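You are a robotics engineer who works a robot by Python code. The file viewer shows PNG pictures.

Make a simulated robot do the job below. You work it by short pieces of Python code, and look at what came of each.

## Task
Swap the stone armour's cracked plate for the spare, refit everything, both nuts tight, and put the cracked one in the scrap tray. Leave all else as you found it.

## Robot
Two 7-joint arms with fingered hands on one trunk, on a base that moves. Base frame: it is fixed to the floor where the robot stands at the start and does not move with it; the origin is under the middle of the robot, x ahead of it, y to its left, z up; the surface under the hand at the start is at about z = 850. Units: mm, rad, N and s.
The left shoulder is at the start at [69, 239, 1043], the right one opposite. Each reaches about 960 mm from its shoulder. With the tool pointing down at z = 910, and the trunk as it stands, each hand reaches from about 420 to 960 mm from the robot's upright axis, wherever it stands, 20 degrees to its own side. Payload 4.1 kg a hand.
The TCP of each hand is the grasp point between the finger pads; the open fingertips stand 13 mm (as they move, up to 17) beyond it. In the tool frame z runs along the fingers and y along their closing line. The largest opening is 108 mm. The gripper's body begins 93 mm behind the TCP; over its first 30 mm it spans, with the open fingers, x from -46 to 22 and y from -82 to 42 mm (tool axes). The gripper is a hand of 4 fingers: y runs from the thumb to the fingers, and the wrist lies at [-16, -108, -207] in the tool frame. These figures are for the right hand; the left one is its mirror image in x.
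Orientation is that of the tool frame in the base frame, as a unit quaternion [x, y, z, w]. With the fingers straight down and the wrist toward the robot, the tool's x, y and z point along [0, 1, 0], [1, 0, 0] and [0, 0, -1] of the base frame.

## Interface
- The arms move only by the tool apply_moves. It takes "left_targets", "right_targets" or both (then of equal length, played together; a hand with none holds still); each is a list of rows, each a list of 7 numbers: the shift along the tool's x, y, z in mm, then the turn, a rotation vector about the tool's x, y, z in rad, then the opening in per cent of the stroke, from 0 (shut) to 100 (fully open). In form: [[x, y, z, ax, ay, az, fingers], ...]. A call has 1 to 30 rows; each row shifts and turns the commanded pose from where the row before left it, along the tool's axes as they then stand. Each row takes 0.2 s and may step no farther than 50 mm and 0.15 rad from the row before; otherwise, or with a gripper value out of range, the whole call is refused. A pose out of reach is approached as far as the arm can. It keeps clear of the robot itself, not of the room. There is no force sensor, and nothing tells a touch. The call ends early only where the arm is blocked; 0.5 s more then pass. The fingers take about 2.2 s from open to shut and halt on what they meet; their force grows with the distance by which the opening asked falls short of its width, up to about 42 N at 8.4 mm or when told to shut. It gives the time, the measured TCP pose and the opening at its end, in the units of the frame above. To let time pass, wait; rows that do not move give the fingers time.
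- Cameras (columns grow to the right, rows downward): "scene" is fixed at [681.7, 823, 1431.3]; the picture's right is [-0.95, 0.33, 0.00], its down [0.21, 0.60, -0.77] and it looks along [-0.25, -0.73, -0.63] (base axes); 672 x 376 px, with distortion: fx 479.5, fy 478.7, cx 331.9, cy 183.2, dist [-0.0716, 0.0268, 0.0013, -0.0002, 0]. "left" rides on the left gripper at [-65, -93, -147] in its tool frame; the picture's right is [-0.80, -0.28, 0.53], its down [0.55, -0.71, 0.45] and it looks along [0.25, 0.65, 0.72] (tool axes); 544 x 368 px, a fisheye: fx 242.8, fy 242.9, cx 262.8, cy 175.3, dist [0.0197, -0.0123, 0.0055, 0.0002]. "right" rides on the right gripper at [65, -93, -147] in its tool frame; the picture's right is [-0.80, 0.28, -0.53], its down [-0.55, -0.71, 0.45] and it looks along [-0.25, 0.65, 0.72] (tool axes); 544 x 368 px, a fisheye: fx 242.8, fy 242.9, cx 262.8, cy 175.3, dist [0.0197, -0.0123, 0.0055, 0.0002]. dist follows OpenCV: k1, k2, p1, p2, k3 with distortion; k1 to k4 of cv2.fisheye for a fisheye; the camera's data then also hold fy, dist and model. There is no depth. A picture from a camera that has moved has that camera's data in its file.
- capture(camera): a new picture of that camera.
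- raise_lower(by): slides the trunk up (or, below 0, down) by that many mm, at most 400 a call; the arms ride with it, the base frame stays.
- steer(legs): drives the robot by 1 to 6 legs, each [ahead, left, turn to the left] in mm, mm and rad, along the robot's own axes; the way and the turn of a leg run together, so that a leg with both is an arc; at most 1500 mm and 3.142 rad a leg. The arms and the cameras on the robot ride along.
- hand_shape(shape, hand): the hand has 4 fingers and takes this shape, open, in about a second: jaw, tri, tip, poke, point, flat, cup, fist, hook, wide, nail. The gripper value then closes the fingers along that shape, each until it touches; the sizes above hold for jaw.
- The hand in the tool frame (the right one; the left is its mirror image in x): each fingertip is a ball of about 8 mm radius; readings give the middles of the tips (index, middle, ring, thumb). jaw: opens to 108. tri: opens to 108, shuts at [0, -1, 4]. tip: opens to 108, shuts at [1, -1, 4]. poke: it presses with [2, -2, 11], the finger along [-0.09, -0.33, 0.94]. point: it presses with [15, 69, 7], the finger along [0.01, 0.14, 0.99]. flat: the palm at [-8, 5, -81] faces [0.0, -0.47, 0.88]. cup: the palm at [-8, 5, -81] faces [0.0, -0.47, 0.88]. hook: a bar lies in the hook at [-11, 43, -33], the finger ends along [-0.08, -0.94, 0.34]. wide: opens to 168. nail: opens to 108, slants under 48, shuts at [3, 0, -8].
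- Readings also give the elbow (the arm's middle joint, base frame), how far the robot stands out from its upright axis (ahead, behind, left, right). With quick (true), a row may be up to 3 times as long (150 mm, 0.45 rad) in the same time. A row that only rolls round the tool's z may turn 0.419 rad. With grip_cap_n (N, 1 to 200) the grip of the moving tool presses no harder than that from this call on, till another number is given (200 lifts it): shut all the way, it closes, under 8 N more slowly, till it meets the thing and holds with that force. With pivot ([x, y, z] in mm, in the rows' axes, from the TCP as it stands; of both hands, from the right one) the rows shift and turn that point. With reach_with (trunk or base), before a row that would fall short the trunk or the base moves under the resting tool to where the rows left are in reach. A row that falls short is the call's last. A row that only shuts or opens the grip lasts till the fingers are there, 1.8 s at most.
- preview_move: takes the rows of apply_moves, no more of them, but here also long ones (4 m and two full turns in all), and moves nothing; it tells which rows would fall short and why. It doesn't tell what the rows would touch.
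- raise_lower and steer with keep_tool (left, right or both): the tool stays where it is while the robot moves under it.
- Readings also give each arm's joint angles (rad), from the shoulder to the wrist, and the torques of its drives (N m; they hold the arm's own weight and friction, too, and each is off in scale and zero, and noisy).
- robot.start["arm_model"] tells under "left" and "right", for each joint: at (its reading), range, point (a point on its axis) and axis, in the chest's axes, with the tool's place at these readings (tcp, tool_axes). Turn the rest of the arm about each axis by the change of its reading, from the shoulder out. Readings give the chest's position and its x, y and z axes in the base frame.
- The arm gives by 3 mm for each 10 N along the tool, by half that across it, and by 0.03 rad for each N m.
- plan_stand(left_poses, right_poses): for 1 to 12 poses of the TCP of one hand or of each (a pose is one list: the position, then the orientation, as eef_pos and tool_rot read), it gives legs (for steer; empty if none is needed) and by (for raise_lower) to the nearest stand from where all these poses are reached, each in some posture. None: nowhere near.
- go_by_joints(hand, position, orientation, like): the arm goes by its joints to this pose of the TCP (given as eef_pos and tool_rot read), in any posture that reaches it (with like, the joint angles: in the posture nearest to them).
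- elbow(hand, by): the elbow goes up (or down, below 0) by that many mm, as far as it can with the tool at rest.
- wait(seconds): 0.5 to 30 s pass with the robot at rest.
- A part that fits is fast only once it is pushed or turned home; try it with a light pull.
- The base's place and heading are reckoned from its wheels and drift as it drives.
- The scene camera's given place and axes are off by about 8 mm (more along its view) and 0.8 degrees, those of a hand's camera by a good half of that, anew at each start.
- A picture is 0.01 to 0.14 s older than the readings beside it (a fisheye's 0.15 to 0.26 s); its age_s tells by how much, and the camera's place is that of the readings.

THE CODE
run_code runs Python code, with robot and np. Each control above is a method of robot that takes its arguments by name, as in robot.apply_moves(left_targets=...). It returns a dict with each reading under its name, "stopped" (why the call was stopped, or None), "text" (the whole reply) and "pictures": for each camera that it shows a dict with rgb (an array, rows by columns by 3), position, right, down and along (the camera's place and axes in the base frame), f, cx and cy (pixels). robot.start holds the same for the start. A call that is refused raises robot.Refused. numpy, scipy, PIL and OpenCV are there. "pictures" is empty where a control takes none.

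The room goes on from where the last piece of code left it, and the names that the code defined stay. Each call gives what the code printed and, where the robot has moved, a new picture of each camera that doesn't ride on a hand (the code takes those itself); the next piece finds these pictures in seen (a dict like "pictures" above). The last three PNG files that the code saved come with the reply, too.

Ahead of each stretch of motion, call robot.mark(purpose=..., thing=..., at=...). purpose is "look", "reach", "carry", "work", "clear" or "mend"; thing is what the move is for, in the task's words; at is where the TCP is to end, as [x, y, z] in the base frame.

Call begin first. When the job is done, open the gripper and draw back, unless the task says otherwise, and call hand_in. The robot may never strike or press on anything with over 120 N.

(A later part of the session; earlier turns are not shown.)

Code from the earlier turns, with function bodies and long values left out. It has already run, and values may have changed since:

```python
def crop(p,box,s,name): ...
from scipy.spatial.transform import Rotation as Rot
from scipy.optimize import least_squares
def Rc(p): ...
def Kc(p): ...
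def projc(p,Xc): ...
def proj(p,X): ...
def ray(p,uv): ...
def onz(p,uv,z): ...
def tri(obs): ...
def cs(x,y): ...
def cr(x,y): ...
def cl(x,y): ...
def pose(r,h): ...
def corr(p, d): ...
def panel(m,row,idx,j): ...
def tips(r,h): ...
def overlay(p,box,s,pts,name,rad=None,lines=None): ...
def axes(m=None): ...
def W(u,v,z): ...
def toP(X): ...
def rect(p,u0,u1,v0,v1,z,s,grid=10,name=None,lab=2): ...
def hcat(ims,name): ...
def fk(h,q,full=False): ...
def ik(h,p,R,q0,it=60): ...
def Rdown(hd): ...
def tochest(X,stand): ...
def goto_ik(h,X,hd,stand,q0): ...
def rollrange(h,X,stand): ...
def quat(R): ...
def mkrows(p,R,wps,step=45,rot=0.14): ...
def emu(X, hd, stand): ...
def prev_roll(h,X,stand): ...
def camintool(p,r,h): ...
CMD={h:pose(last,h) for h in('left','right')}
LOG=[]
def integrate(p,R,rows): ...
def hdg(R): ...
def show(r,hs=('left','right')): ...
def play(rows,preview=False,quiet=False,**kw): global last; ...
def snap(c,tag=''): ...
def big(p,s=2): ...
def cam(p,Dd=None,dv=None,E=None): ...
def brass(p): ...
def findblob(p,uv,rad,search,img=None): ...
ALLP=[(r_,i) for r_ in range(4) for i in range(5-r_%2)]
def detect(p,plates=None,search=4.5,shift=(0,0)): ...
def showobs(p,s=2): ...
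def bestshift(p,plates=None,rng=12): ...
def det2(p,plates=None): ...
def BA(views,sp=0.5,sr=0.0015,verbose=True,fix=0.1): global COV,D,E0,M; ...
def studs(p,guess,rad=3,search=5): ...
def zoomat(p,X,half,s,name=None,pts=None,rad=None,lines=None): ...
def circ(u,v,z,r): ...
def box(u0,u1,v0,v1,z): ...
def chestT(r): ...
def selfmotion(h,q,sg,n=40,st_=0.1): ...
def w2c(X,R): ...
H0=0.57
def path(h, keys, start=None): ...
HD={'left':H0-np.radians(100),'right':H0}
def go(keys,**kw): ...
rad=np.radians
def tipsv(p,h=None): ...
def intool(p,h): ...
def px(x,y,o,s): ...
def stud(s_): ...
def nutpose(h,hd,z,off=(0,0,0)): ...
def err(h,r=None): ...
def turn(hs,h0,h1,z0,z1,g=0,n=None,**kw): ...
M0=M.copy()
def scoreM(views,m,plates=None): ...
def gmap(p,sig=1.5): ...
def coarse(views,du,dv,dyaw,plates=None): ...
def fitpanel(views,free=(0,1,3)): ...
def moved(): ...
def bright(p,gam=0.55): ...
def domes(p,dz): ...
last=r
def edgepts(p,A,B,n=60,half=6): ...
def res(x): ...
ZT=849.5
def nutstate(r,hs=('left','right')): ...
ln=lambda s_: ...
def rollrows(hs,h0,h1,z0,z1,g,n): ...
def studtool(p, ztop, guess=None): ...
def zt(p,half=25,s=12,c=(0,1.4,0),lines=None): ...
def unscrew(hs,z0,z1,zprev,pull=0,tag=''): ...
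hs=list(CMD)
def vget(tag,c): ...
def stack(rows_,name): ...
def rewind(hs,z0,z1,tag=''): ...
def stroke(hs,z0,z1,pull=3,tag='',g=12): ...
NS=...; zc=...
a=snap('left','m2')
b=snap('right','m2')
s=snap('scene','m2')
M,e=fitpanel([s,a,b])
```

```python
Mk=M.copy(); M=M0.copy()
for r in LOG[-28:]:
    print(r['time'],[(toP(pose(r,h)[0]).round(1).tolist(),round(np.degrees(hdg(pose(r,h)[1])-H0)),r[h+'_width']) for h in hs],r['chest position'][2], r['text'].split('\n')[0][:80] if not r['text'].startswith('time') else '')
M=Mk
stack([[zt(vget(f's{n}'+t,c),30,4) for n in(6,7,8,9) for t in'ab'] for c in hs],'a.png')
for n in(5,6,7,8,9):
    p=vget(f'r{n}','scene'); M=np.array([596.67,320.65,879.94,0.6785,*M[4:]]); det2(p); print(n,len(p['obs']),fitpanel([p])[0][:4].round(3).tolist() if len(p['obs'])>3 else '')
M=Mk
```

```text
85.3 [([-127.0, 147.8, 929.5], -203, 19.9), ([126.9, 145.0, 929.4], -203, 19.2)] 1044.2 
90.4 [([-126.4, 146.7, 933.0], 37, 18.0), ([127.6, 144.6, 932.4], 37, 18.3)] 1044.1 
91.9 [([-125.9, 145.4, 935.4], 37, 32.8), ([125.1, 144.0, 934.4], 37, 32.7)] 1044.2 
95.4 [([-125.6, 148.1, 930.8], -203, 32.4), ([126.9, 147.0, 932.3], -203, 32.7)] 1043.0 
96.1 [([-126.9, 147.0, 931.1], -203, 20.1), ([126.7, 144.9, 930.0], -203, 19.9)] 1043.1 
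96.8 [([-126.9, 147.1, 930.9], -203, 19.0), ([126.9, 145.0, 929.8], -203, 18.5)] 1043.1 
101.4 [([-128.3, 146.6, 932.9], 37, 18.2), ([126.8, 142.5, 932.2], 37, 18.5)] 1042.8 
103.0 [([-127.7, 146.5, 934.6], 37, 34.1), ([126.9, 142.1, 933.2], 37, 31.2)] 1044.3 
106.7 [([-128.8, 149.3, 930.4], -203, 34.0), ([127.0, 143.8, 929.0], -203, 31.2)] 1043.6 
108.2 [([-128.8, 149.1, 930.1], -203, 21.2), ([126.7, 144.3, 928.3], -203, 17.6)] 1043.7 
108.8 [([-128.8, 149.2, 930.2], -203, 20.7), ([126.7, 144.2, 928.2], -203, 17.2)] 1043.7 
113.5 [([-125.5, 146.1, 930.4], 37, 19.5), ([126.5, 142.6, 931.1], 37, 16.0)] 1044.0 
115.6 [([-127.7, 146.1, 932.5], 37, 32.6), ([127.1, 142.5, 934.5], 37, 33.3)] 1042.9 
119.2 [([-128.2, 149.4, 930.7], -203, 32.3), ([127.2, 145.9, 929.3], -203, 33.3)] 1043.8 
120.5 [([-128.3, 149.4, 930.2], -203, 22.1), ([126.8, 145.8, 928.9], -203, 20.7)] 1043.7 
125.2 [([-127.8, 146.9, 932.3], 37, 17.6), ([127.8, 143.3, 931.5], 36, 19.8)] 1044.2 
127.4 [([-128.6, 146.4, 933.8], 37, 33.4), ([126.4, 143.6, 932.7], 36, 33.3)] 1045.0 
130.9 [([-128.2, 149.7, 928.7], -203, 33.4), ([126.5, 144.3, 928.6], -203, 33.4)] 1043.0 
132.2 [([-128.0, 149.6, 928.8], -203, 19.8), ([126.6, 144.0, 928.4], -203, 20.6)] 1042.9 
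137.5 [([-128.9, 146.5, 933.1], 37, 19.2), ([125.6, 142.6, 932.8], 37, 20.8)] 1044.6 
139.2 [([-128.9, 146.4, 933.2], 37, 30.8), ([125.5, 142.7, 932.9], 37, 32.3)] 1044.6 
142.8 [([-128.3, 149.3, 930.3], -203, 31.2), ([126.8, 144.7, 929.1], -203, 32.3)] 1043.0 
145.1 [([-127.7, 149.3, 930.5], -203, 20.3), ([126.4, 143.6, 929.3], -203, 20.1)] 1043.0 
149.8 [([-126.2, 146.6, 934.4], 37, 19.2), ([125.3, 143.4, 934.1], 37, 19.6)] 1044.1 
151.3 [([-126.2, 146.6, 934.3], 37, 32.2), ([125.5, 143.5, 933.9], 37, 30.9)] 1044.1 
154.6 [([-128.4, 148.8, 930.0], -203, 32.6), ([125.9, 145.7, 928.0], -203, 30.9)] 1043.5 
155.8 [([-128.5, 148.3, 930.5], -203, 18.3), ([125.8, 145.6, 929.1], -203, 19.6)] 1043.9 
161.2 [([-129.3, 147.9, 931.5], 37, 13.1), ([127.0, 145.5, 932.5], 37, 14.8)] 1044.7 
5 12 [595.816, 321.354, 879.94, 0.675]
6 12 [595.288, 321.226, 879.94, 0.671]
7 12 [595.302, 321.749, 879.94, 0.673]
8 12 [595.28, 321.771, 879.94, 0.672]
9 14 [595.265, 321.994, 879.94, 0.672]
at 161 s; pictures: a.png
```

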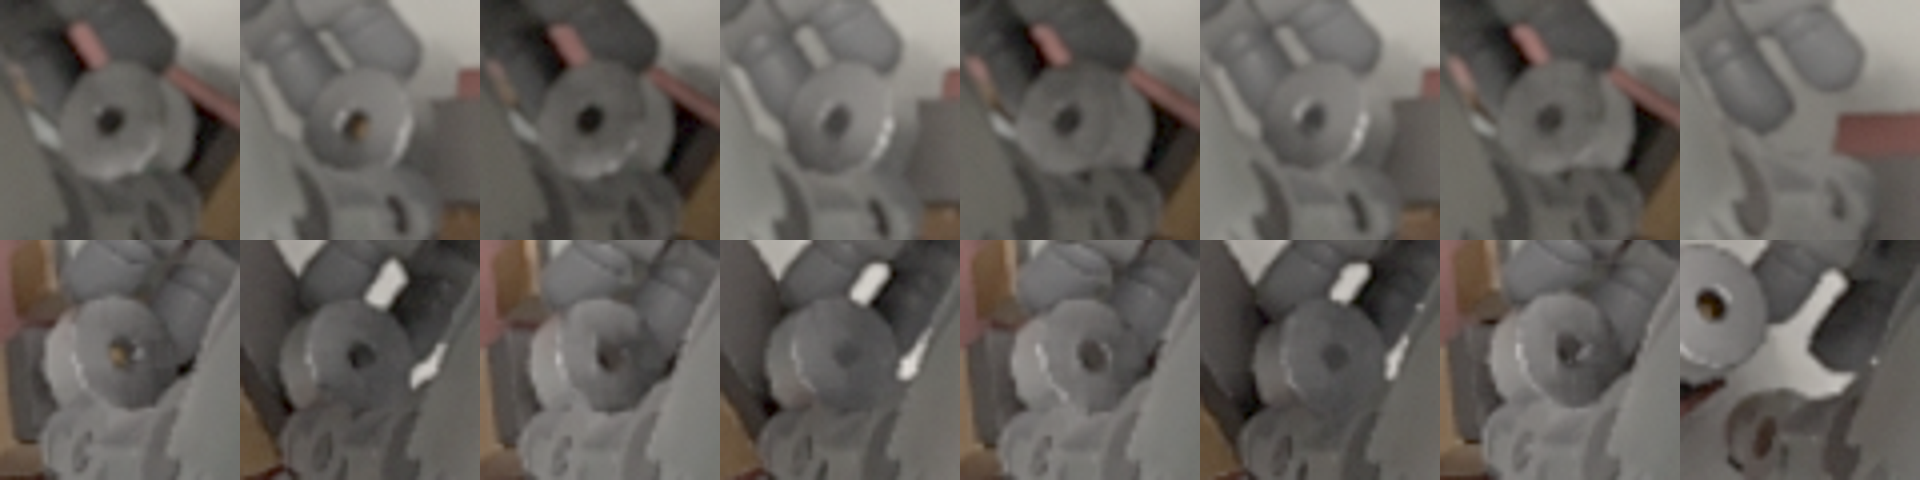

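```python
M=vM=fitpanel([s])[0]; print(moved())
def rebase(h,r=None): CMD[h]=(pose(r or last,h)[0],CMD[h][1])
for h in hs: rebase(h)
OFF={h:np.zeros(3) for h in hs}; ZN={'left':932.0,'right':932.0}
robot.mark(purpose='mend',thing='nuts',at=nutpose('right',H0,932).tolist())
r=play({h:[[0,0,0,0,0,0,40]] for h in hs},quiet=True)
k={h:[(nutpose(h,H0+rad(20),ZN[h]),H0+rad(20),40,4),(nutpose(h,H0-rad(40),ZN[h]),H0-rad(40),31,8)] for h in hs}
r=go(k); nutstate(r)
a=snap('left','re2'); b=snap('right','re2'); s=snap('scene','re2')
for p in(s,a,b):
    print(det2(p),len(p['obs']))
    if len(p['obs'])>3: m,e=fitpanel([p]); print(p['cam'],(m-M)[:4]*[1,1,1,57.3],e)
ln=lambda s_,dz=4:[circ(s_*126.7,152,z+dz,12.5) for z in(929,917)]
hcat([zoomat(bright(a),stud(-1),40,8,pts=domes(a,0),rad=8,lines=ln(-1)),zoomat(bright(b),stud(1),40,8,pts=domes(b,0),rad=8,lines=ln(1))],'a.png')
```

```text
(np.float64(-20.5), np.float64(-16.0), np.float64(-0.24))
t=165.8 left: P[-126.7  151.6  935.1] hd -47.1 err [ 1.  -0.4  3.1] [ 0.2   0.64 -0.52] w 33.6 elbow [ 198.  636. 1263.] q [2.14, 1.365, -2.136, 2.325, 1.37, -0.538, 0.768] stop None
    tips [[-9.3, 24.0, 3.9], [9.0, 24.9, 4.6]] [2.2, -25.8, 2.2] tau [16.24, -0.54, 8.53, -2.3, -1.01, 0.62, 0.14]
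t=165.8 right: P[123.8 149.3 934.3] hd -47.1 err [-2.6  0.3  2.3] [-0.47  0.19 -0.52] w 34.7 elbow [ 716.   45. 1311.] q [2.217, 0.661, -1.997, 1.7, -1.496, 1.325, -1.101] stop None
    tips [[9.0, 24.9, 4.1], [-9.9, 24.8, 4.1]] [-2.4, -24.7, 3.1] tau [23.97, 5.89, 6.13, -1.62, 0.31, 0.46, 0.08]
left radial [25.5 26.  26.2] z [930.9 930.2 933.2] stud in tool [0.3 0.4 6.1]
right radial [22.7 23.1 28.8] z [930.1 930.2 931.3] stud in tool [0.1 4.  5.2]
[0 0] 22
scene [ 0.05  0.1   0.   -0.05] 0.09778164376364655
[-1 -2] 34
left [ 2.11 -1.34  0.   -0.  ] 0.3691412153588984
[2 1] 10
right [-0.27 -1.04  0.   -0.01] 0.12765557295383786
at 166 s; pictures: scene, a.png
```

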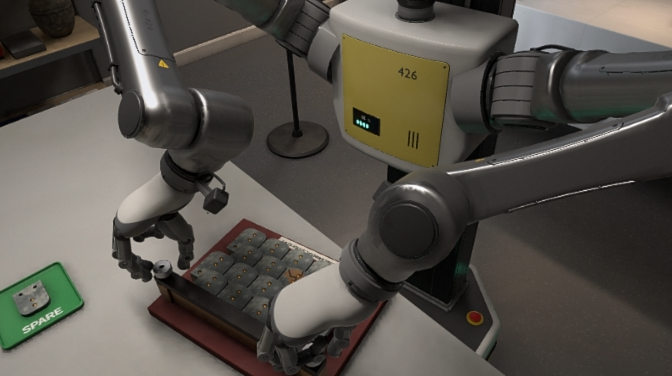

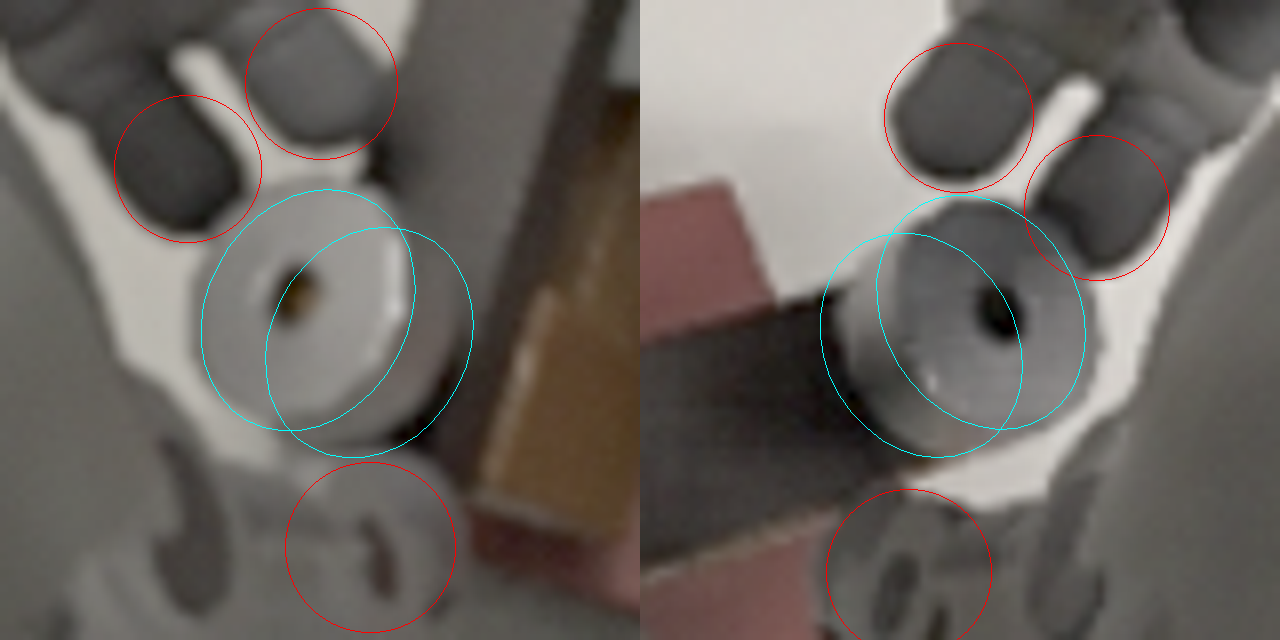

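```python
robot.mark(purpose='work',thing='nuts',at=nutpose('right',H0+rad(10),945).tolist())
OFF={'left':np.array([0.3,-0.3,-3.0]),'right':np.array([1.6,-0.8,-2.3])}
ZN={'left':934.0,'right':934.0}
r=go(rollrows(hs,-40,-40,0,0,31,1),quiet=True)
r=play({h:[[0,0,0,0,0,0,12]] for h in hs}); nutstate(r)
A=[snap(h,'f0') for h in hs]
k=rollrows(hs,-40,10,0,0.5,12,7)
for h in hs: k[h].append((k[h][-1][0]+[0,0,5],k[h][-1][1],12,3))
r=go(k); nutstate(r)
Bv=[snap(h,'f1') for h in hs]; s=snap('scene','f1')
stack([[zt(p,34,7) for p in A],[zt(p,34,7) for p in Bv]],'a.png')
hcat([zoomat(bright(s),stud(1),25,10,lines=ln(1,0)),zoomat(bright(s),stud(-1),25,10,lines=ln(-1,0))],'b.png')
```

```text
t=167.8 left: P[-126.8  151.8  932.1] hd -46.9 err [0.9 0.1 1.1] [ 0.13  0.72 -0.36] w 19.1 elbow [ 198.  635. 1264.] q [2.136, 1.363, -2.136, 2.325, 1.363, -0.538, 0.771] stop None
    tips [[-8.8, 17.1, 4.4], [8.8, 17.2, 4.3]] [0.4, -17.7, 2.6] tau [17.74, -0.68, 8.78, -2.54, -0.89, 0.78, 0.06]
t=167.8 right: P[126.2 151.7 932.4] hd -46.9 err [-0.8  0.8  0.7] [-0.32  0.02 -0.36] w 20.1 elbow [ 717.   44. 1312.] q [2.215, 0.663, -1.998, 1.702, -1.499, 1.321, -1.101] stop None
    tips [[10.3, 16.7, 4.1], [-8.8, 16.8, 4.2]] [-0.1, -17.2, 3.4] tau [24.93, 5.09, 7.26, -1.48, 0.7, 0.15, 0.16]
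left radial [19.1 19.1 17.9] z [927.5 927.6 929.7] stud in tool [0.1 0.2 3.1]
right radial [19.2 18.4 17.8] z [928.2 928.3 929. ] stud in tool [-0.1  0.6  3.4]
t=170.5 left: P[-124.6  151.1  938.2] hd 2.8 err [ 1.4 -0.9  1.7] [ 0.32  0.73 -0.66] w 18.4 elbow [ 252.  623. 1281.] q [2.142, 1.216, -2.065, 2.424, 1.112, -1.121, 1.897] stop None
    tips [[-8.8, 17.1, 4.4], [9.9, 17.1, 4.0]] [0.4, -17.7, 2.6] tau [17.84, 0.68, 8.36, -2.32, -1.28, 0.21, 0.09]
t=170.5 right: P[128.6 150.  937.3] hd 3.1 err [-0.9 -0.9  0.1] [-0.42  0.18 -0.3 ] w 19.0 elbow [ 758.  -52. 1290.] q [2.128, 0.937, -1.906, 1.871, -1.684, 0.894, -1.857] stop None
    tips [[10.3, 16.7, 4.1], [-9.6, 16.3, 4.4]] [-0.1, -17.2, 3.4] tau [24.52, 2.72, 10.02, -1.1, 1.09, -1.01, 0.28]
left radial [19.4 17.9 18.8] z [933.6 934.2 935.7] stud in tool [1.9 1.  9.2]
right radial [16.9 18.2 19.4] z [933.  932.8 934. ] stud in tool [1.8 2.1 8.2]
at 170 s; pictures: scene, a.png, b.png
```

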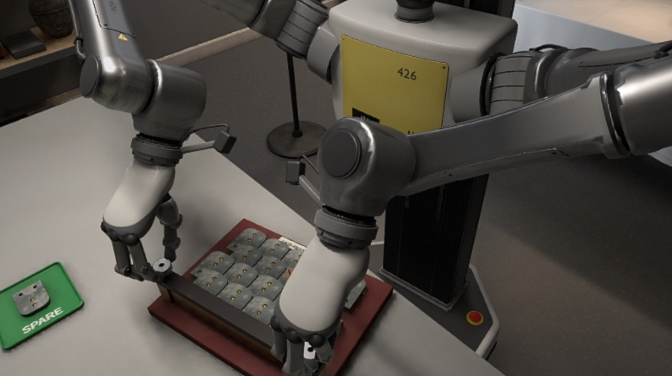

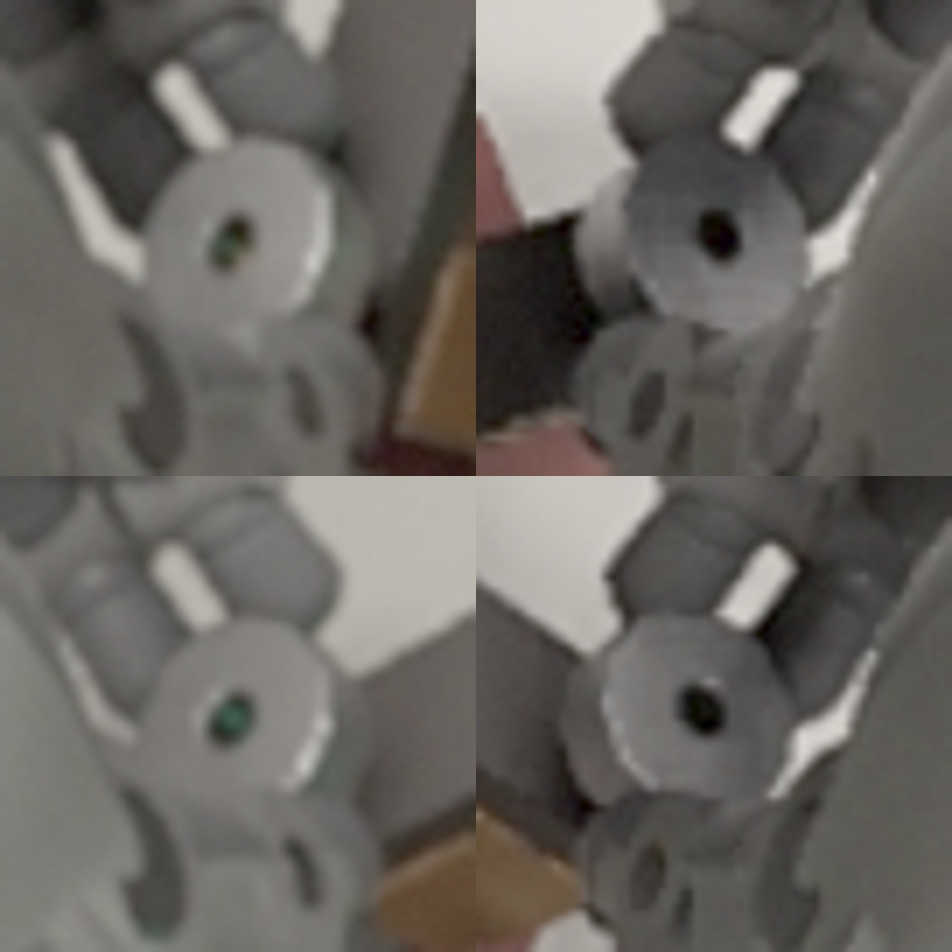

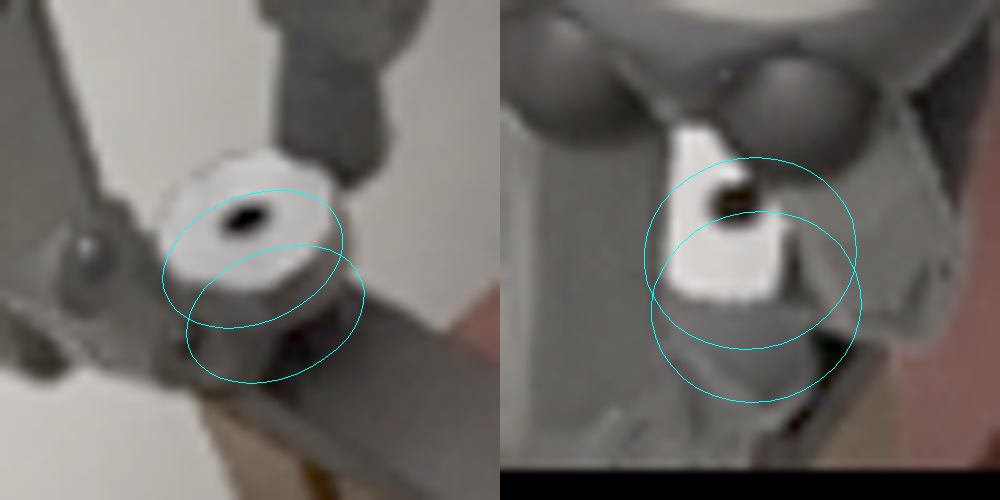

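```python
def fly(h,wps,g=None,sub=None):
    # wps: (pos, heading, grip, nrows)
    return [(np.array(w[0]),)+tuple(w[1:]) for w in wps]
hdp=M[3]
PARK={'left':W(-215,165,ZT+13.0),'right':W(200,180,ZT+13.0)}
OFF={'left':np.array([-0.8,0,-1.8]),'right':np.array([0.9,0.5,-1.0])}
robot.mark(purpose='carry',thing='nuts',at=PARK['right'].tolist())
k={}
for h in hs:
    p0=CMD[h][0]; p1=PARK[h]+OFF[h]
    k[h]=[(p0+[0,0,8],HD[h],12,2),(p0+[0,0,20],HD[h],12,1),(p0+(p1-p0)*[.45,.45,0]+[0,0,22],hdp,12,2),(p0+(p1-p0)*[.9,.9,0]+[0,0,-5],hdp,12,2),(p1+[0,0,22],hdp,12,2),(p1+[0,0,6],hdp,12,2)]
r=go(k)
Bv=[snap(h,'park0') for h in hs]; s=snap('scene','park0')
stack([[zt(p,60,5) for p in Bv]],'a.png'); crop(bright(s,.7),(60,200,400,376),4,'b.png')
```

```text
t=173.3 left: P[-215.1  163.7  868.5] hd -0.3 err [-0.3 -0.8  1.8] [ 0.04  0.62 -0.32] w 19.0 elbow [ 186.  659. 1221.] q [1.941, 1.417, -2.176, 2.41, 0.81, -0.981, 1.765] stop None
    tips [[-8.8, 17.1, 4.4], [9.8, 14.9, 4.1]] [0.4, -17.7, 2.6] tau [17.31, 1.63, 8.39, -0.93, -1.16, -0.01, -0.03]
t=173.3 right: P[199.6 177.6 869.6] hd -0.4 err [-3.  -1.7  2.1] [-0.41  0.2  -0.42] w 17.6 elbow [ 781.  -77. 1251.] q [1.995, 0.991, -1.991, 1.833, -1.827, 0.794, -1.838] stop None
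    tips [[9.9, 17.0, 6.0], [-9.6, 16.3, 4.4]] [1.3, -18.4, 2.7] tau [25.66, 2.7, 8.42, -1.12, 0.39, -0.13, 0.08]
at 173 s; pictures: scene, a.png, b.png
```

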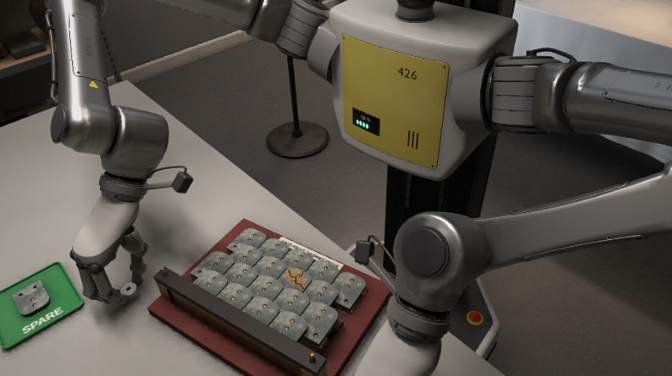

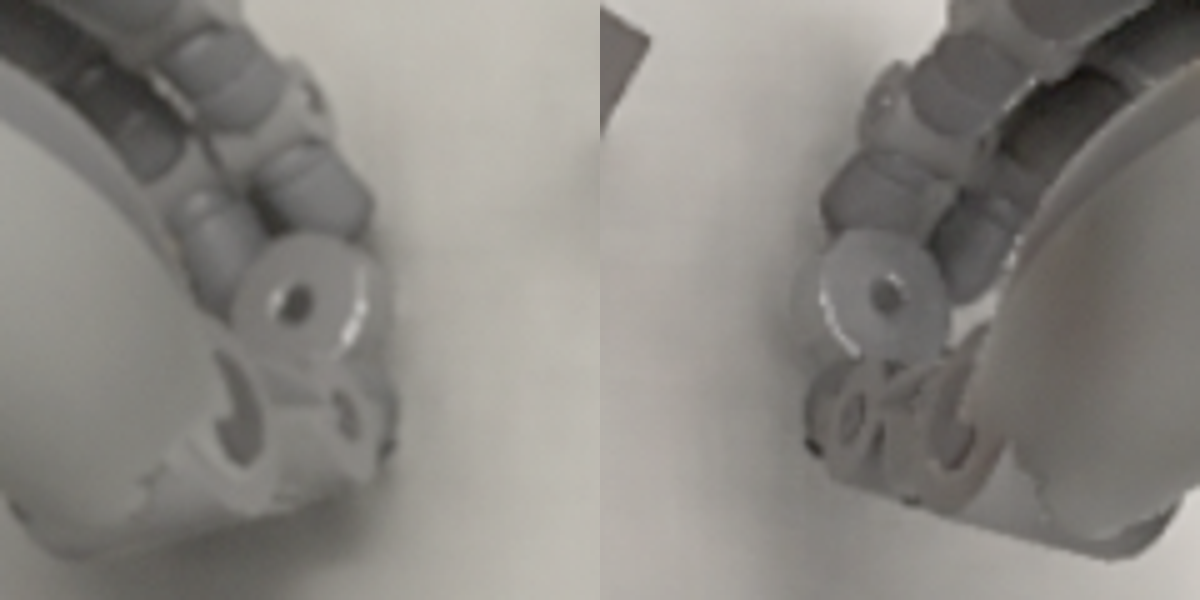

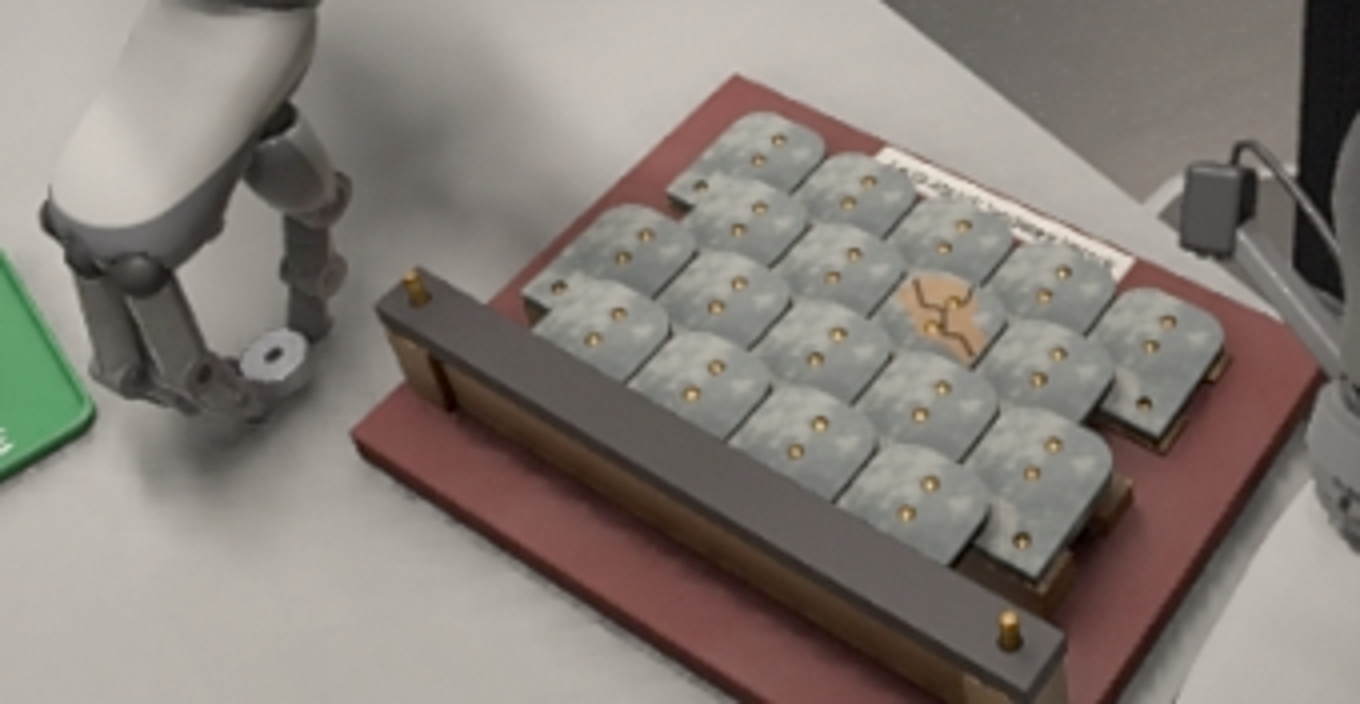

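```python
r=go({h:[(CMD[h][0]+[0,0,-(pose(last,h)[0][2]-(ZT+12.8))],hdp,12,3)] for h in hs})
robot.mark(purpose='clear',thing='nuts',at=(PARK['right']+[0,0,60]).tolist())
r=play({h:[[0,0,0,0,0,0,33]] for h in hs})
NUTV={h:snap(h,'nutdown') for h in hs}
robot.mark(purpose='reach',thing='clamp bar',at=W(0,152,917).tolist())
pl,pr=CMD['left'][0],CMD['right'][0]
k={'left':[(pl+[0,0,25],hdp,33,2),(W(-250,140,935),hdp-rad(4),33,2),(W(-300,110,975),hdp-rad(12),33,3)],
   'right':[(pr+[0,0,30],hdp,33,2),(W(185,175,945),hdp,33,2),(W(140,165,962),hdp,33,1),(W(20,153,962),hdp,33,3),(W(0,152,950),hdp,33,1)]}
r=go(k)
a=snap('left','bar0'); b=snap('right','bar0'); s=snap('scene','bar0')
for p in(s,a,b):
    print(det2(p),len(p['obs']))
    if len(p['obs'])>3: m,e=fitpanel([p]); print(p['cam'],(m-M)[:4]*[1,1,1,57.3],e)
big(a).save('a.png'); big(b).save('b.png')
```

```text
t=174.4 left: P[-214.8  163.6  863.7] hd -0.3 err [-0.2 -1.1  3.2] [ 0.04  0.62 -0.32] w 20.0 elbow [ 189.  660. 1219.] q [1.927, 1.412, -2.175, 2.407, 0.796, -0.979, 1.773] stop None
    tips [[-8.8, 17.1, 4.4], [9.8, 14.9, 4.1]] [0.4, -17.7, 2.6] tau [16.18, 0.36, 8.32, -1.05, -1.17, -0.01, 0.06]
t=174.4 right: P[199.1 177.8 863.7] hd -0.6 err [-3.2 -1.2  3.5] [-0.41  0.2  -0.57] w 17.7 elbow [ 782.  -75. 1248.] q [1.988, 0.986, -1.991, 1.833, -1.841, 0.791, -1.824] stop None
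    tips [[8.4, 16.3, 4.6], [-9.6, 16.3, 4.4]] [-1.1, -17.9, 2.7] tau [23.45, 2.08, 6.99, -0.44, 0.59, -0.06, -0.06]
t=176.1 left: P[-215.2  164.4  863.2] hd -0.3 err [ 0.2 -0.2  2.7] [ 0.04  0.62 -0.32] w 36.0 elbow [ 189.  660. 1219.] q [1.925, 1.412, -2.175, 2.407, 0.792, -0.977, 1.773] stop None
    tips [[-9.8, 24.6, 3.2], [8.7, 26.9, 4.1]] [2.4, -26.8, 2.7] tau [16.12, 1.28, 8.1, -0.81, -1.16, -0.07, 0.09]
t=176.1 right: P[198.3 177.7 862.1] hd -0.6 err [-3.8 -0.6  1.9] [-0.41  0.2  -0.57] w 38.6 elbow [ 782.  -75. 1248.] q [1.986, 0.986, -1.991, 1.833, -1.841, 0.791, -1.822] stop None
    tips [[9.6, 28.2, 3.4], [-9.3, 23.2, 4.4]] [-2.3, -26.1, 3.3] tau [23.38, 2.25, 6.87, -0.36, 0.47, 0.02, 0.02]
t=178.4 left: P[-299.1  111.7  980. ] hd -12.6 err [1.9 0.4 5. ] [ 0.3   0.49 -0.58] w 35.8 elbow [  30.  624. 1200.] q [2.238, 1.843, -2.086, 2.475, 1.332, -1.019, 1.019] stop None
    tips [[-9.8, 24.6, 3.2], [8.7, 26.9, 4.1]] [2.4, -26.8, 2.7] tau [10.6, -6.6, 8.96, -2.45, -1.37, 0.51, 0.05]
t=178.4 right: P[ -3.7 152.3 951.6] hd -0.6 err [-2.1  3.1  1.6] [-0.52  0.25 -0.57] w 35.6 elbow [ 707.   62. 1309.] q [2.208, 0.614, -1.855, 1.686, -1.576, 0.988, -1.684] stop None
    tips [[9.6, 24.6, 4.5], [-7.8, 24.2, 3.9]] [-2.3, -26.1, 3.3] tau [24.79, 7.8, 7.42, -1.94, 0.35, -0.07, 0.14]
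[0 0] 24
scene [ 0.07 -0.05  0.   -0.07] 0.09072100527791366
[1 0] 24
left [-0.15 -1.64  0.   -0.09] 0.3143260518506565
[-3  1] 22
right [-2.43  0.59  0.    0.06] 0.15025152464496846
at 178 s; pictures: scene, a.png, b.png
```

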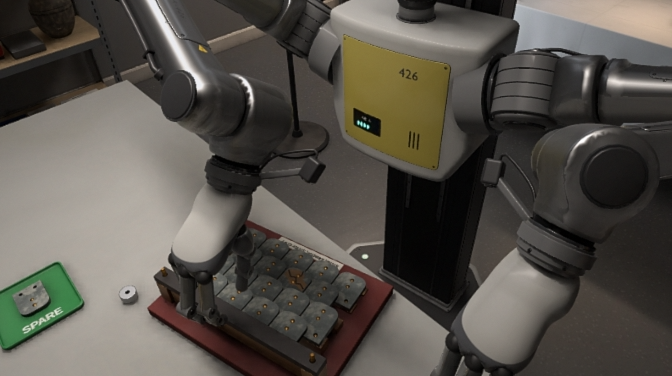

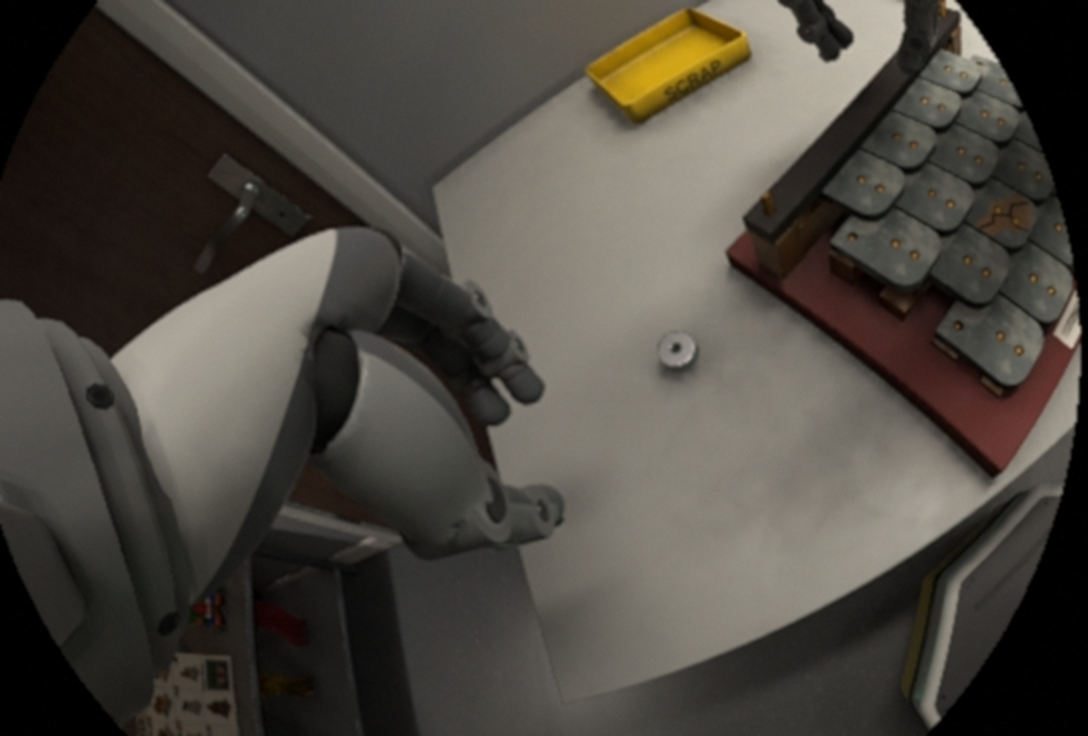

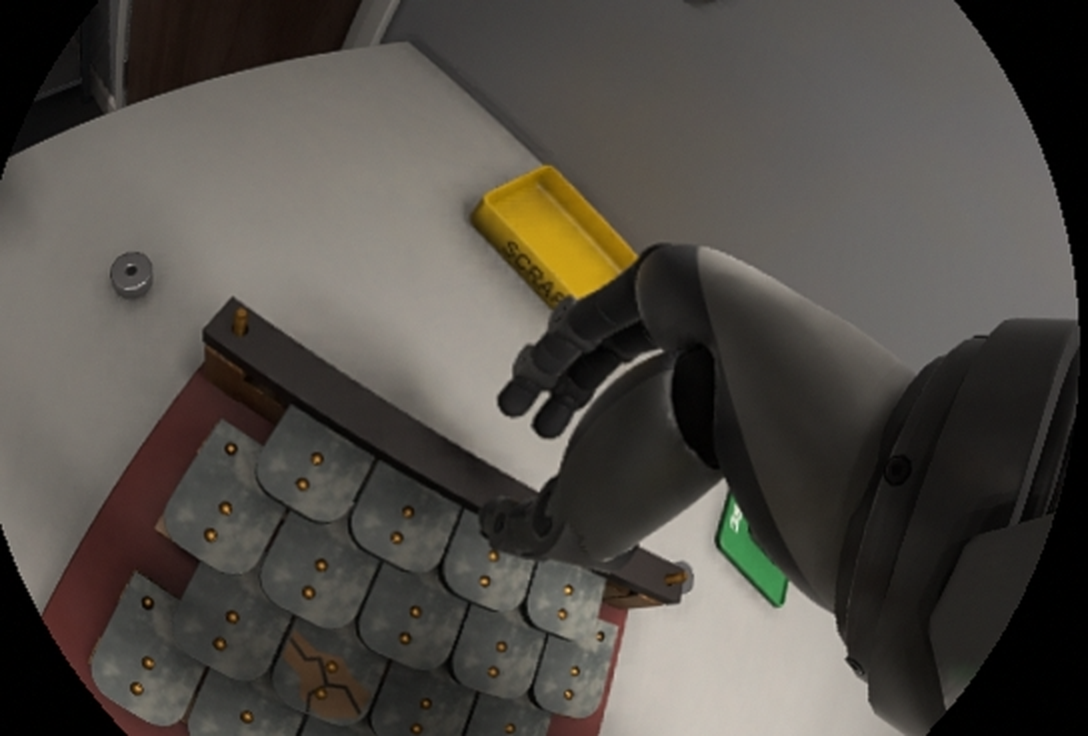

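```python
PRESENT=[k for k in ALLP]
def locate(p,plates=None,verbose=True,setcmd=True):
    h=p['cam']; p['dv']=np.zeros(6); plates=plates or PRESENT
    det2(p,plates)
    for it in range(2):
        K=list(p['obs']); X=np.array([panel(M,*k) for k in K]); uv=np.array(list(p['obs'].values()))
        if len(K)<6: print('too few rivets',len(K)); p['dv']=None; return None
        f=lambda dv: np.r_[((proj(cam(p,None,dv),X)-uv)/0.2).ravel(),dv/np.array([3,3,3,.012,.012,.012])]
        s_=least_squares(f,p['dv'],x_scale=[1,1,1,.005,.005,.005],loss='soft_l1',f_scale=1.5); p['dv']=s_.x
        if it==0: detect(p,plates,2.5)
    t,R=pose(p['rd'],h); t=t+s_.x[:3]; R=Rot.from_rotvec(s_.x[3:]).as_matrix()@R; p['tool']=(t,R)
    if verbose:
        sd=np.sqrt(np.diag(np.linalg.inv(s_.jac.T@s_.jac)))
        print(h,'true P',toP(t).round(2),'rot(u,v,z) deg',np.degrees(toPv(Rot.from_matrix(R@Rdown(HD[h]).T).as_rotvec())).round(2),'dv',(s_.x*[1,1,1,57.3,57.3,57.3]).round(2),'n',len(K),'rms %.2f'%(np.sqrt(np.mean(s_.fun[:-6]**2))*.2),'sd',sd[:3].round(2),'vs cmd',toPv(t-CMD[h][0]).round(1))
    if setcmd: CMD[h]=(t,R)
    return t,R
def toPv(d):
    U,V=axes(); return np.array([d@U,d@V,d[2]])
def board(p=None,plates=None):
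    global M
    p=p or snap('scene','board'); det2(p,plates or PRESENT)
    if len(p['obs'])>=8:
        m,e=fitpanel([p]); print('board shift',toPv(m[:3]-M[:3]).round(2)[:2],round(np.degrees(m[3]-M[3]),2),len(p['obs'])); return m
M=board(s); locate(b)
hdp=M[3]
robot.mark(purpose='reach',thing='clamp bar',at=W(0,152,916).tolist())
r=go({'right':[(W(0,152,925),hdp,33,2),(W(0,152,916.3),hdp,33,2)]})
b=snap('right','bar1'); locate(b)
ln2=[box(-140,140,141,163,915.5),box(-140,140,141,163,904.5)]
zoomat(bright(b),W(0,152,912),60,7,'a.png',pts=domes(b,0),rad=8,lines=ln2)
```

```text
board shift [0.08 0.02] -0.07 24
right true P [ -1.91 153.51 951.89] rot(u,v,z) deg [-0.21 -0.54 -0.7 ] dv [ 2.25 -0.82  0.29 -0.04 -0.42 -0.12] n 22 rms 0.10 sd [0.2  0.19 0.35] vs cmd [-1.7  1.5  1.9]
t=179.5 right: P[ -0.6 150.2 916.7] hd 0.0 err [-1.8 -0.6  0.4] [0. 0. 0.] w 35.9 elbow [ 715.   70. 1298.] q [2.171, 0.59, -1.878, 1.721, -1.662, 0.951, -1.6] stop None
    tips [[9.6, 24.6, 4.5], [-7.8, 24.2, 3.9]] [-2.3, -26.1, 3.3] tau [21.64, 6.16, 6.02, -1.41, 0.51, -0.01, -0.06]
right true P [ -1.48 151.13 917.9 ] rot(u,v,z) deg [ 0.16 -0.16 -0.06] dv [ 0.17  1.24  1.2  -0.03 -0.22 -0.07] n 20 rms 0.12 sd [0.1  0.08 0.3 ] vs cmd [-1.5 -0.9  1.6]
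at 180 s; pictures: scene, a.png
```

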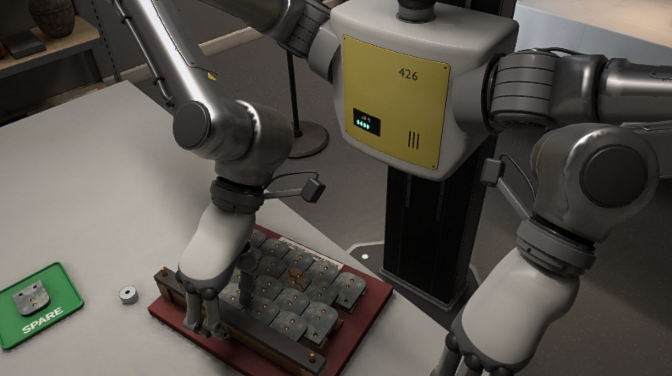

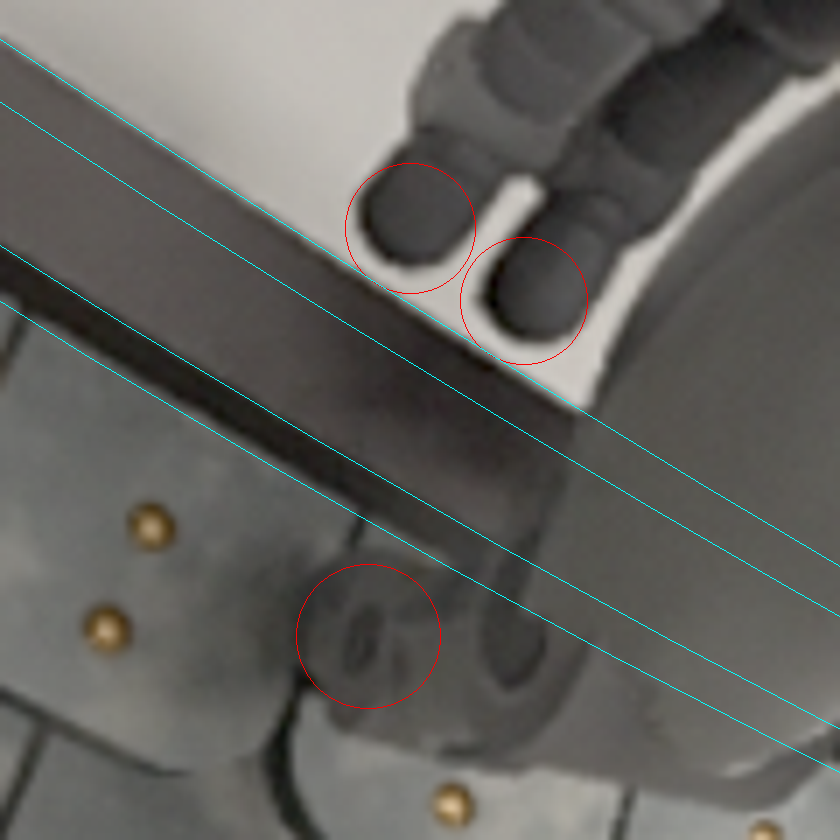

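```python
r=go({'right':[(W(0,152,916.0),hdp,30,1)]},quiet=True)
r=play({'right':[[0,0,0,0,0,0,13]]},grip_cap_n=12)
b=snap('right','bar2'); locate(b); BARGRIP=b
robot.mark(purpose='carry',thing='clamp bar',at=W(0,255,862).tolist())
r=go({'right':[(CMD['right'][0]+[0,0,7],hdp,13,3)]})
b=snap('right','bar3'); locate(b); s=snap('scene','bar3')
zoomat(bright(b),W(0,152,912),60,5,'a.png',pts=domes(b,0),rad=8,lines=ln2)
crop(bright(s,.7),(130,240,370,376),5,'b.png')
```

```text
t=181.5 right: P[ -0.3 150.9 915.5] hd 0.2 err [-1.1 -0.4 -0.5] [0.03 0.87 0.16] w 23.1 elbow [ 716.   68. 1292.] q [2.162, 0.599, -1.876, 1.719, -1.655, 0.944, -1.614] stop None
    tips [[9.2, 16.7, 4.4], [-9.6, 16.6, 4.1]] [-0.3, -16.4, 1.9] tau [20.66, 5.61, 4.36, -0.79, 0.24, 0.3, 0.02]
right true P [ -0.17 150.98 916.18] rot(u,v,z) deg [-0.38  0.35  0.05] dv [ 0.18 -0.07  0.68 -0.   -0.35 -0.11] n 22 rms 0.20 sd [0.09 0.07 0.29] vs cmd [-0.2 -1.   0.2]
t=182.6 right: P[  1.1 151.4 918.9] hd 0.3 err [ 1.1 -0.7 -4.3] [-0.    0.    0.26] w 21.6 elbow [ 713.   67. 1294.] q [2.173, 0.599, -1.874, 1.723, -1.658, 0.953, -1.611] stop None
    tips [[9.2, 16.7, 4.4], [-9.1, 17.1, 4.5]] [-0.3, -16.4, 1.9] tau [24.7, 7.59, 6.96, -2.22, 0.13, 0.46, 0.14]
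right true P [  0.06 151.68 919.59] rot(u,v,z) deg [ 0.14 -0.3   0.13] dv [-0.43  1.    0.69 -0.15 -0.3  -0.13] n 22 rms 0.17 sd [0.1  0.08 0.28] vs cmd [ 0.2  0.7 -3.6]
at 183 s; pictures: scene, a.png, b.png
```

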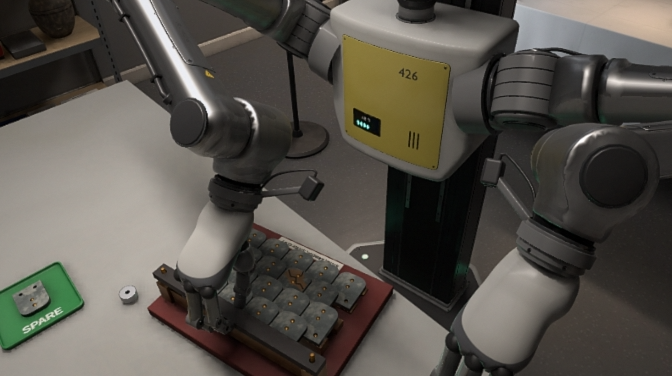

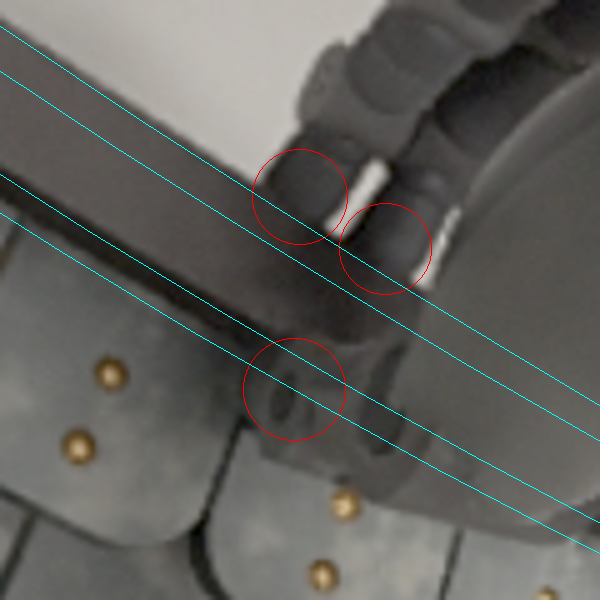

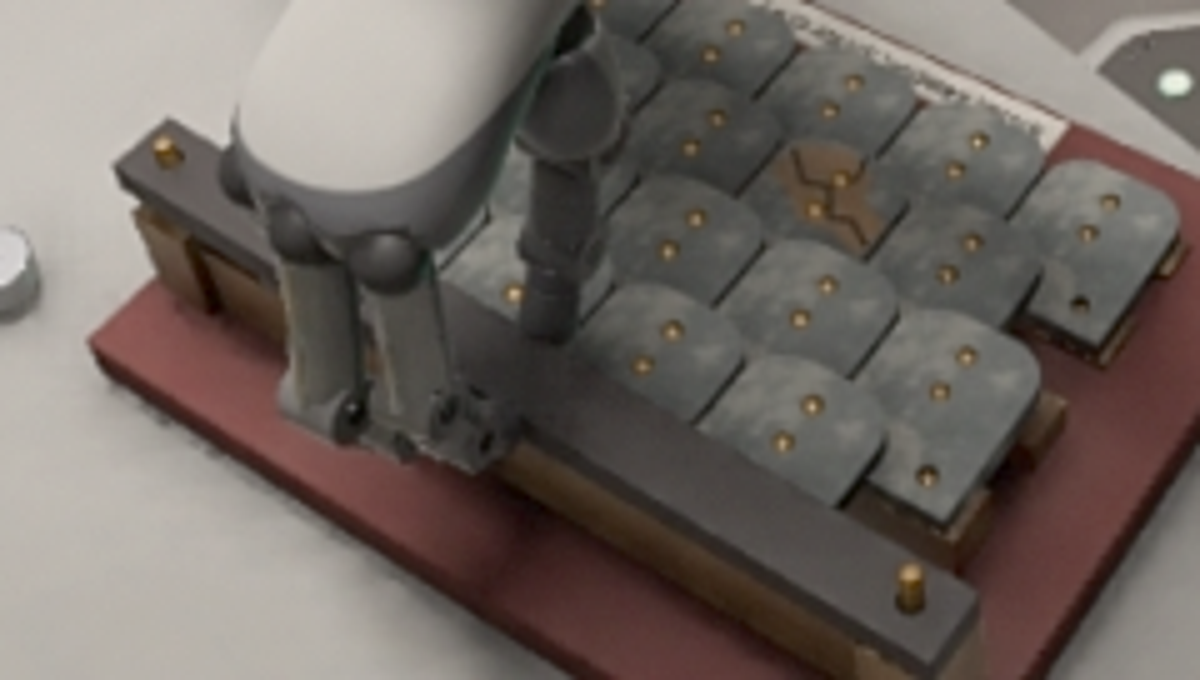

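```python
r=go({'right':[(W(0,151.7,927),hdp,13,4)]})
b=snap('right','bar4'); locate(b); s=snap('scene','bar4'); a=snap('left','bar4'); board(s)
crop(bright(s,.7),(130,240,370,376),5,'b.png'); crop(bright(a,.6),(340,0,500,150),5,'a.png')
```

```text
t=183.9 right: P[  0.1 151.2 926.9] hd 0.3 err [-0.3 -0.4 -0.1] [ 0.   -0.    0.26] w 21.1 elbow [ 716.   65. 1300.] q [2.18, 0.607, -1.868, 1.719, -1.644, 0.958, -1.627] stop None
    tips [[9.2, 16.7, 4.4], [-9.1, 17.1, 4.5]] [-0.3, -16.4, 1.9] tau [24.71, 8.65, 6.42, -2.84, 0.04, 0.91, -0.03]
right true P [ -0.35 151.69 926.57] rot(u,v,z) deg [ 0.12 -0.24  0.13] dv [ 0.12  0.63 -0.33 -0.11 -0.24 -0.13] n 22 rms 0.15 sd [0.12 0.1  0.3 ] vs cmd [-0.4 -0.  -0.4]
board shift [0.01 0.07] -0.04 24
at 184 s; pictures: scene, b.png, a.png
```

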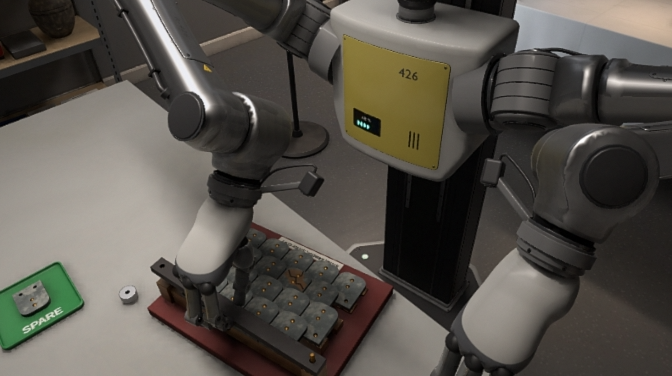

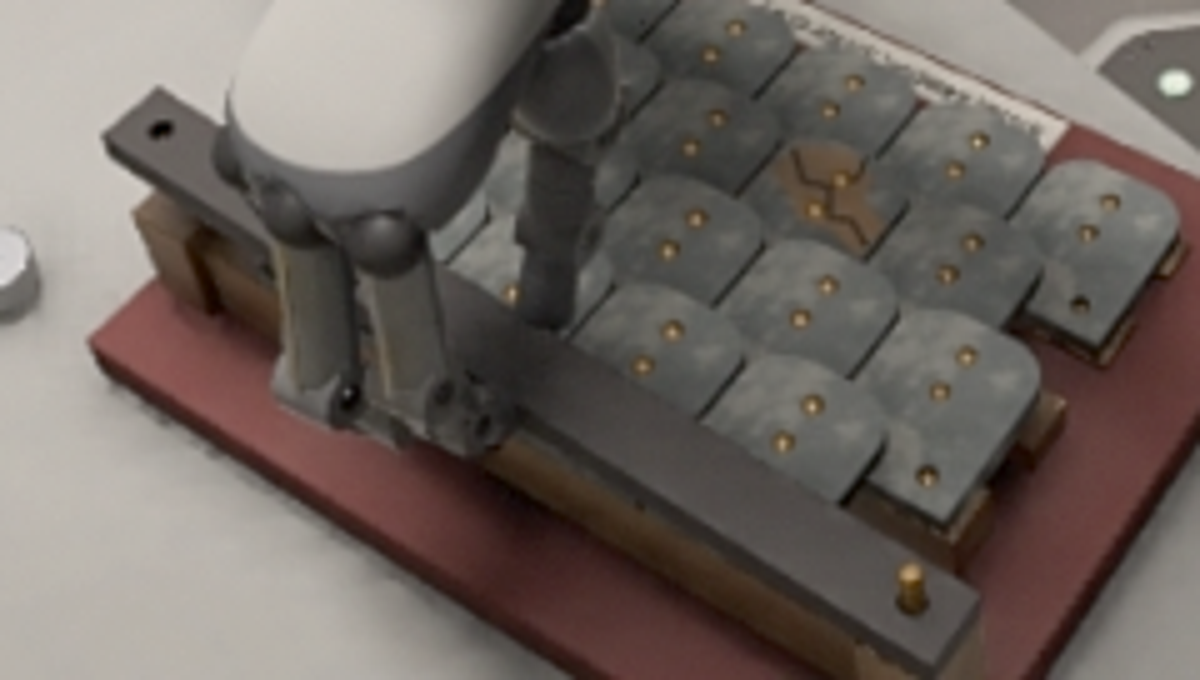

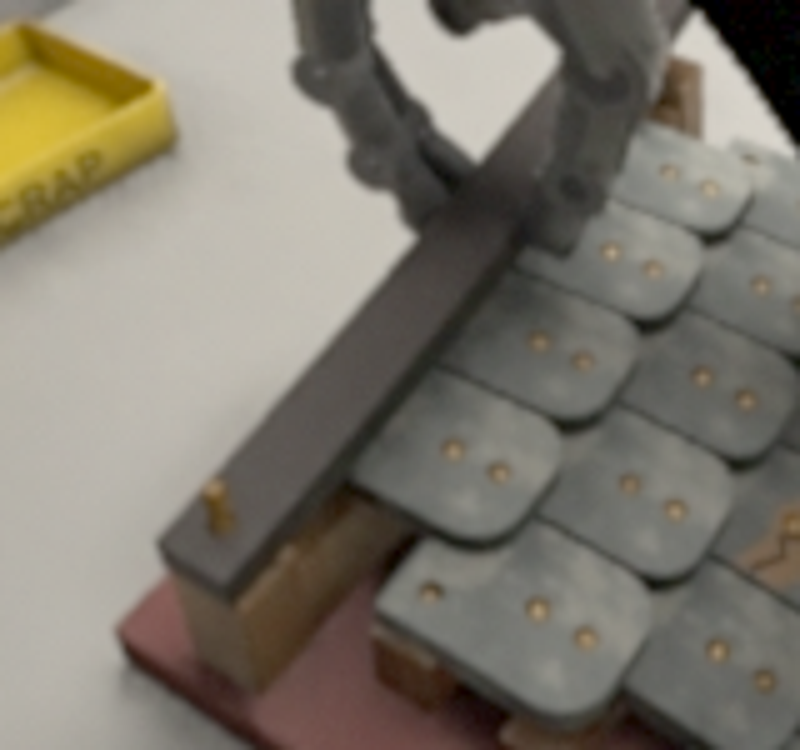

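```python
uv=px(161,129,(130,240),5)
for z in(932,935,938): print(z,toP(onz(cam(s),uv,z)))
zoomat(bright(b),W(127,152,925),30,10,'a.png',lines=[circ(126.7,152,z,3) for z in(929,936)]+[box(-140,140,141,163,936)])
t=play({'right':mkrows(*CMD['right'],[(W(105,152,916),Rdown(hdp),30)],1000,1),'left':mkrows(*CMD['left'],[(W(-105,152,916),Rdown(hdp),30)],1000,1)},preview=True)
```

```text
932 [128.11 149.67 932.  ]
935 [125.46 151.06 935.  ]
938 [122.8  152.45 938.  ]
every row is in reach
at 184 s; pictures: scene, a.png
```

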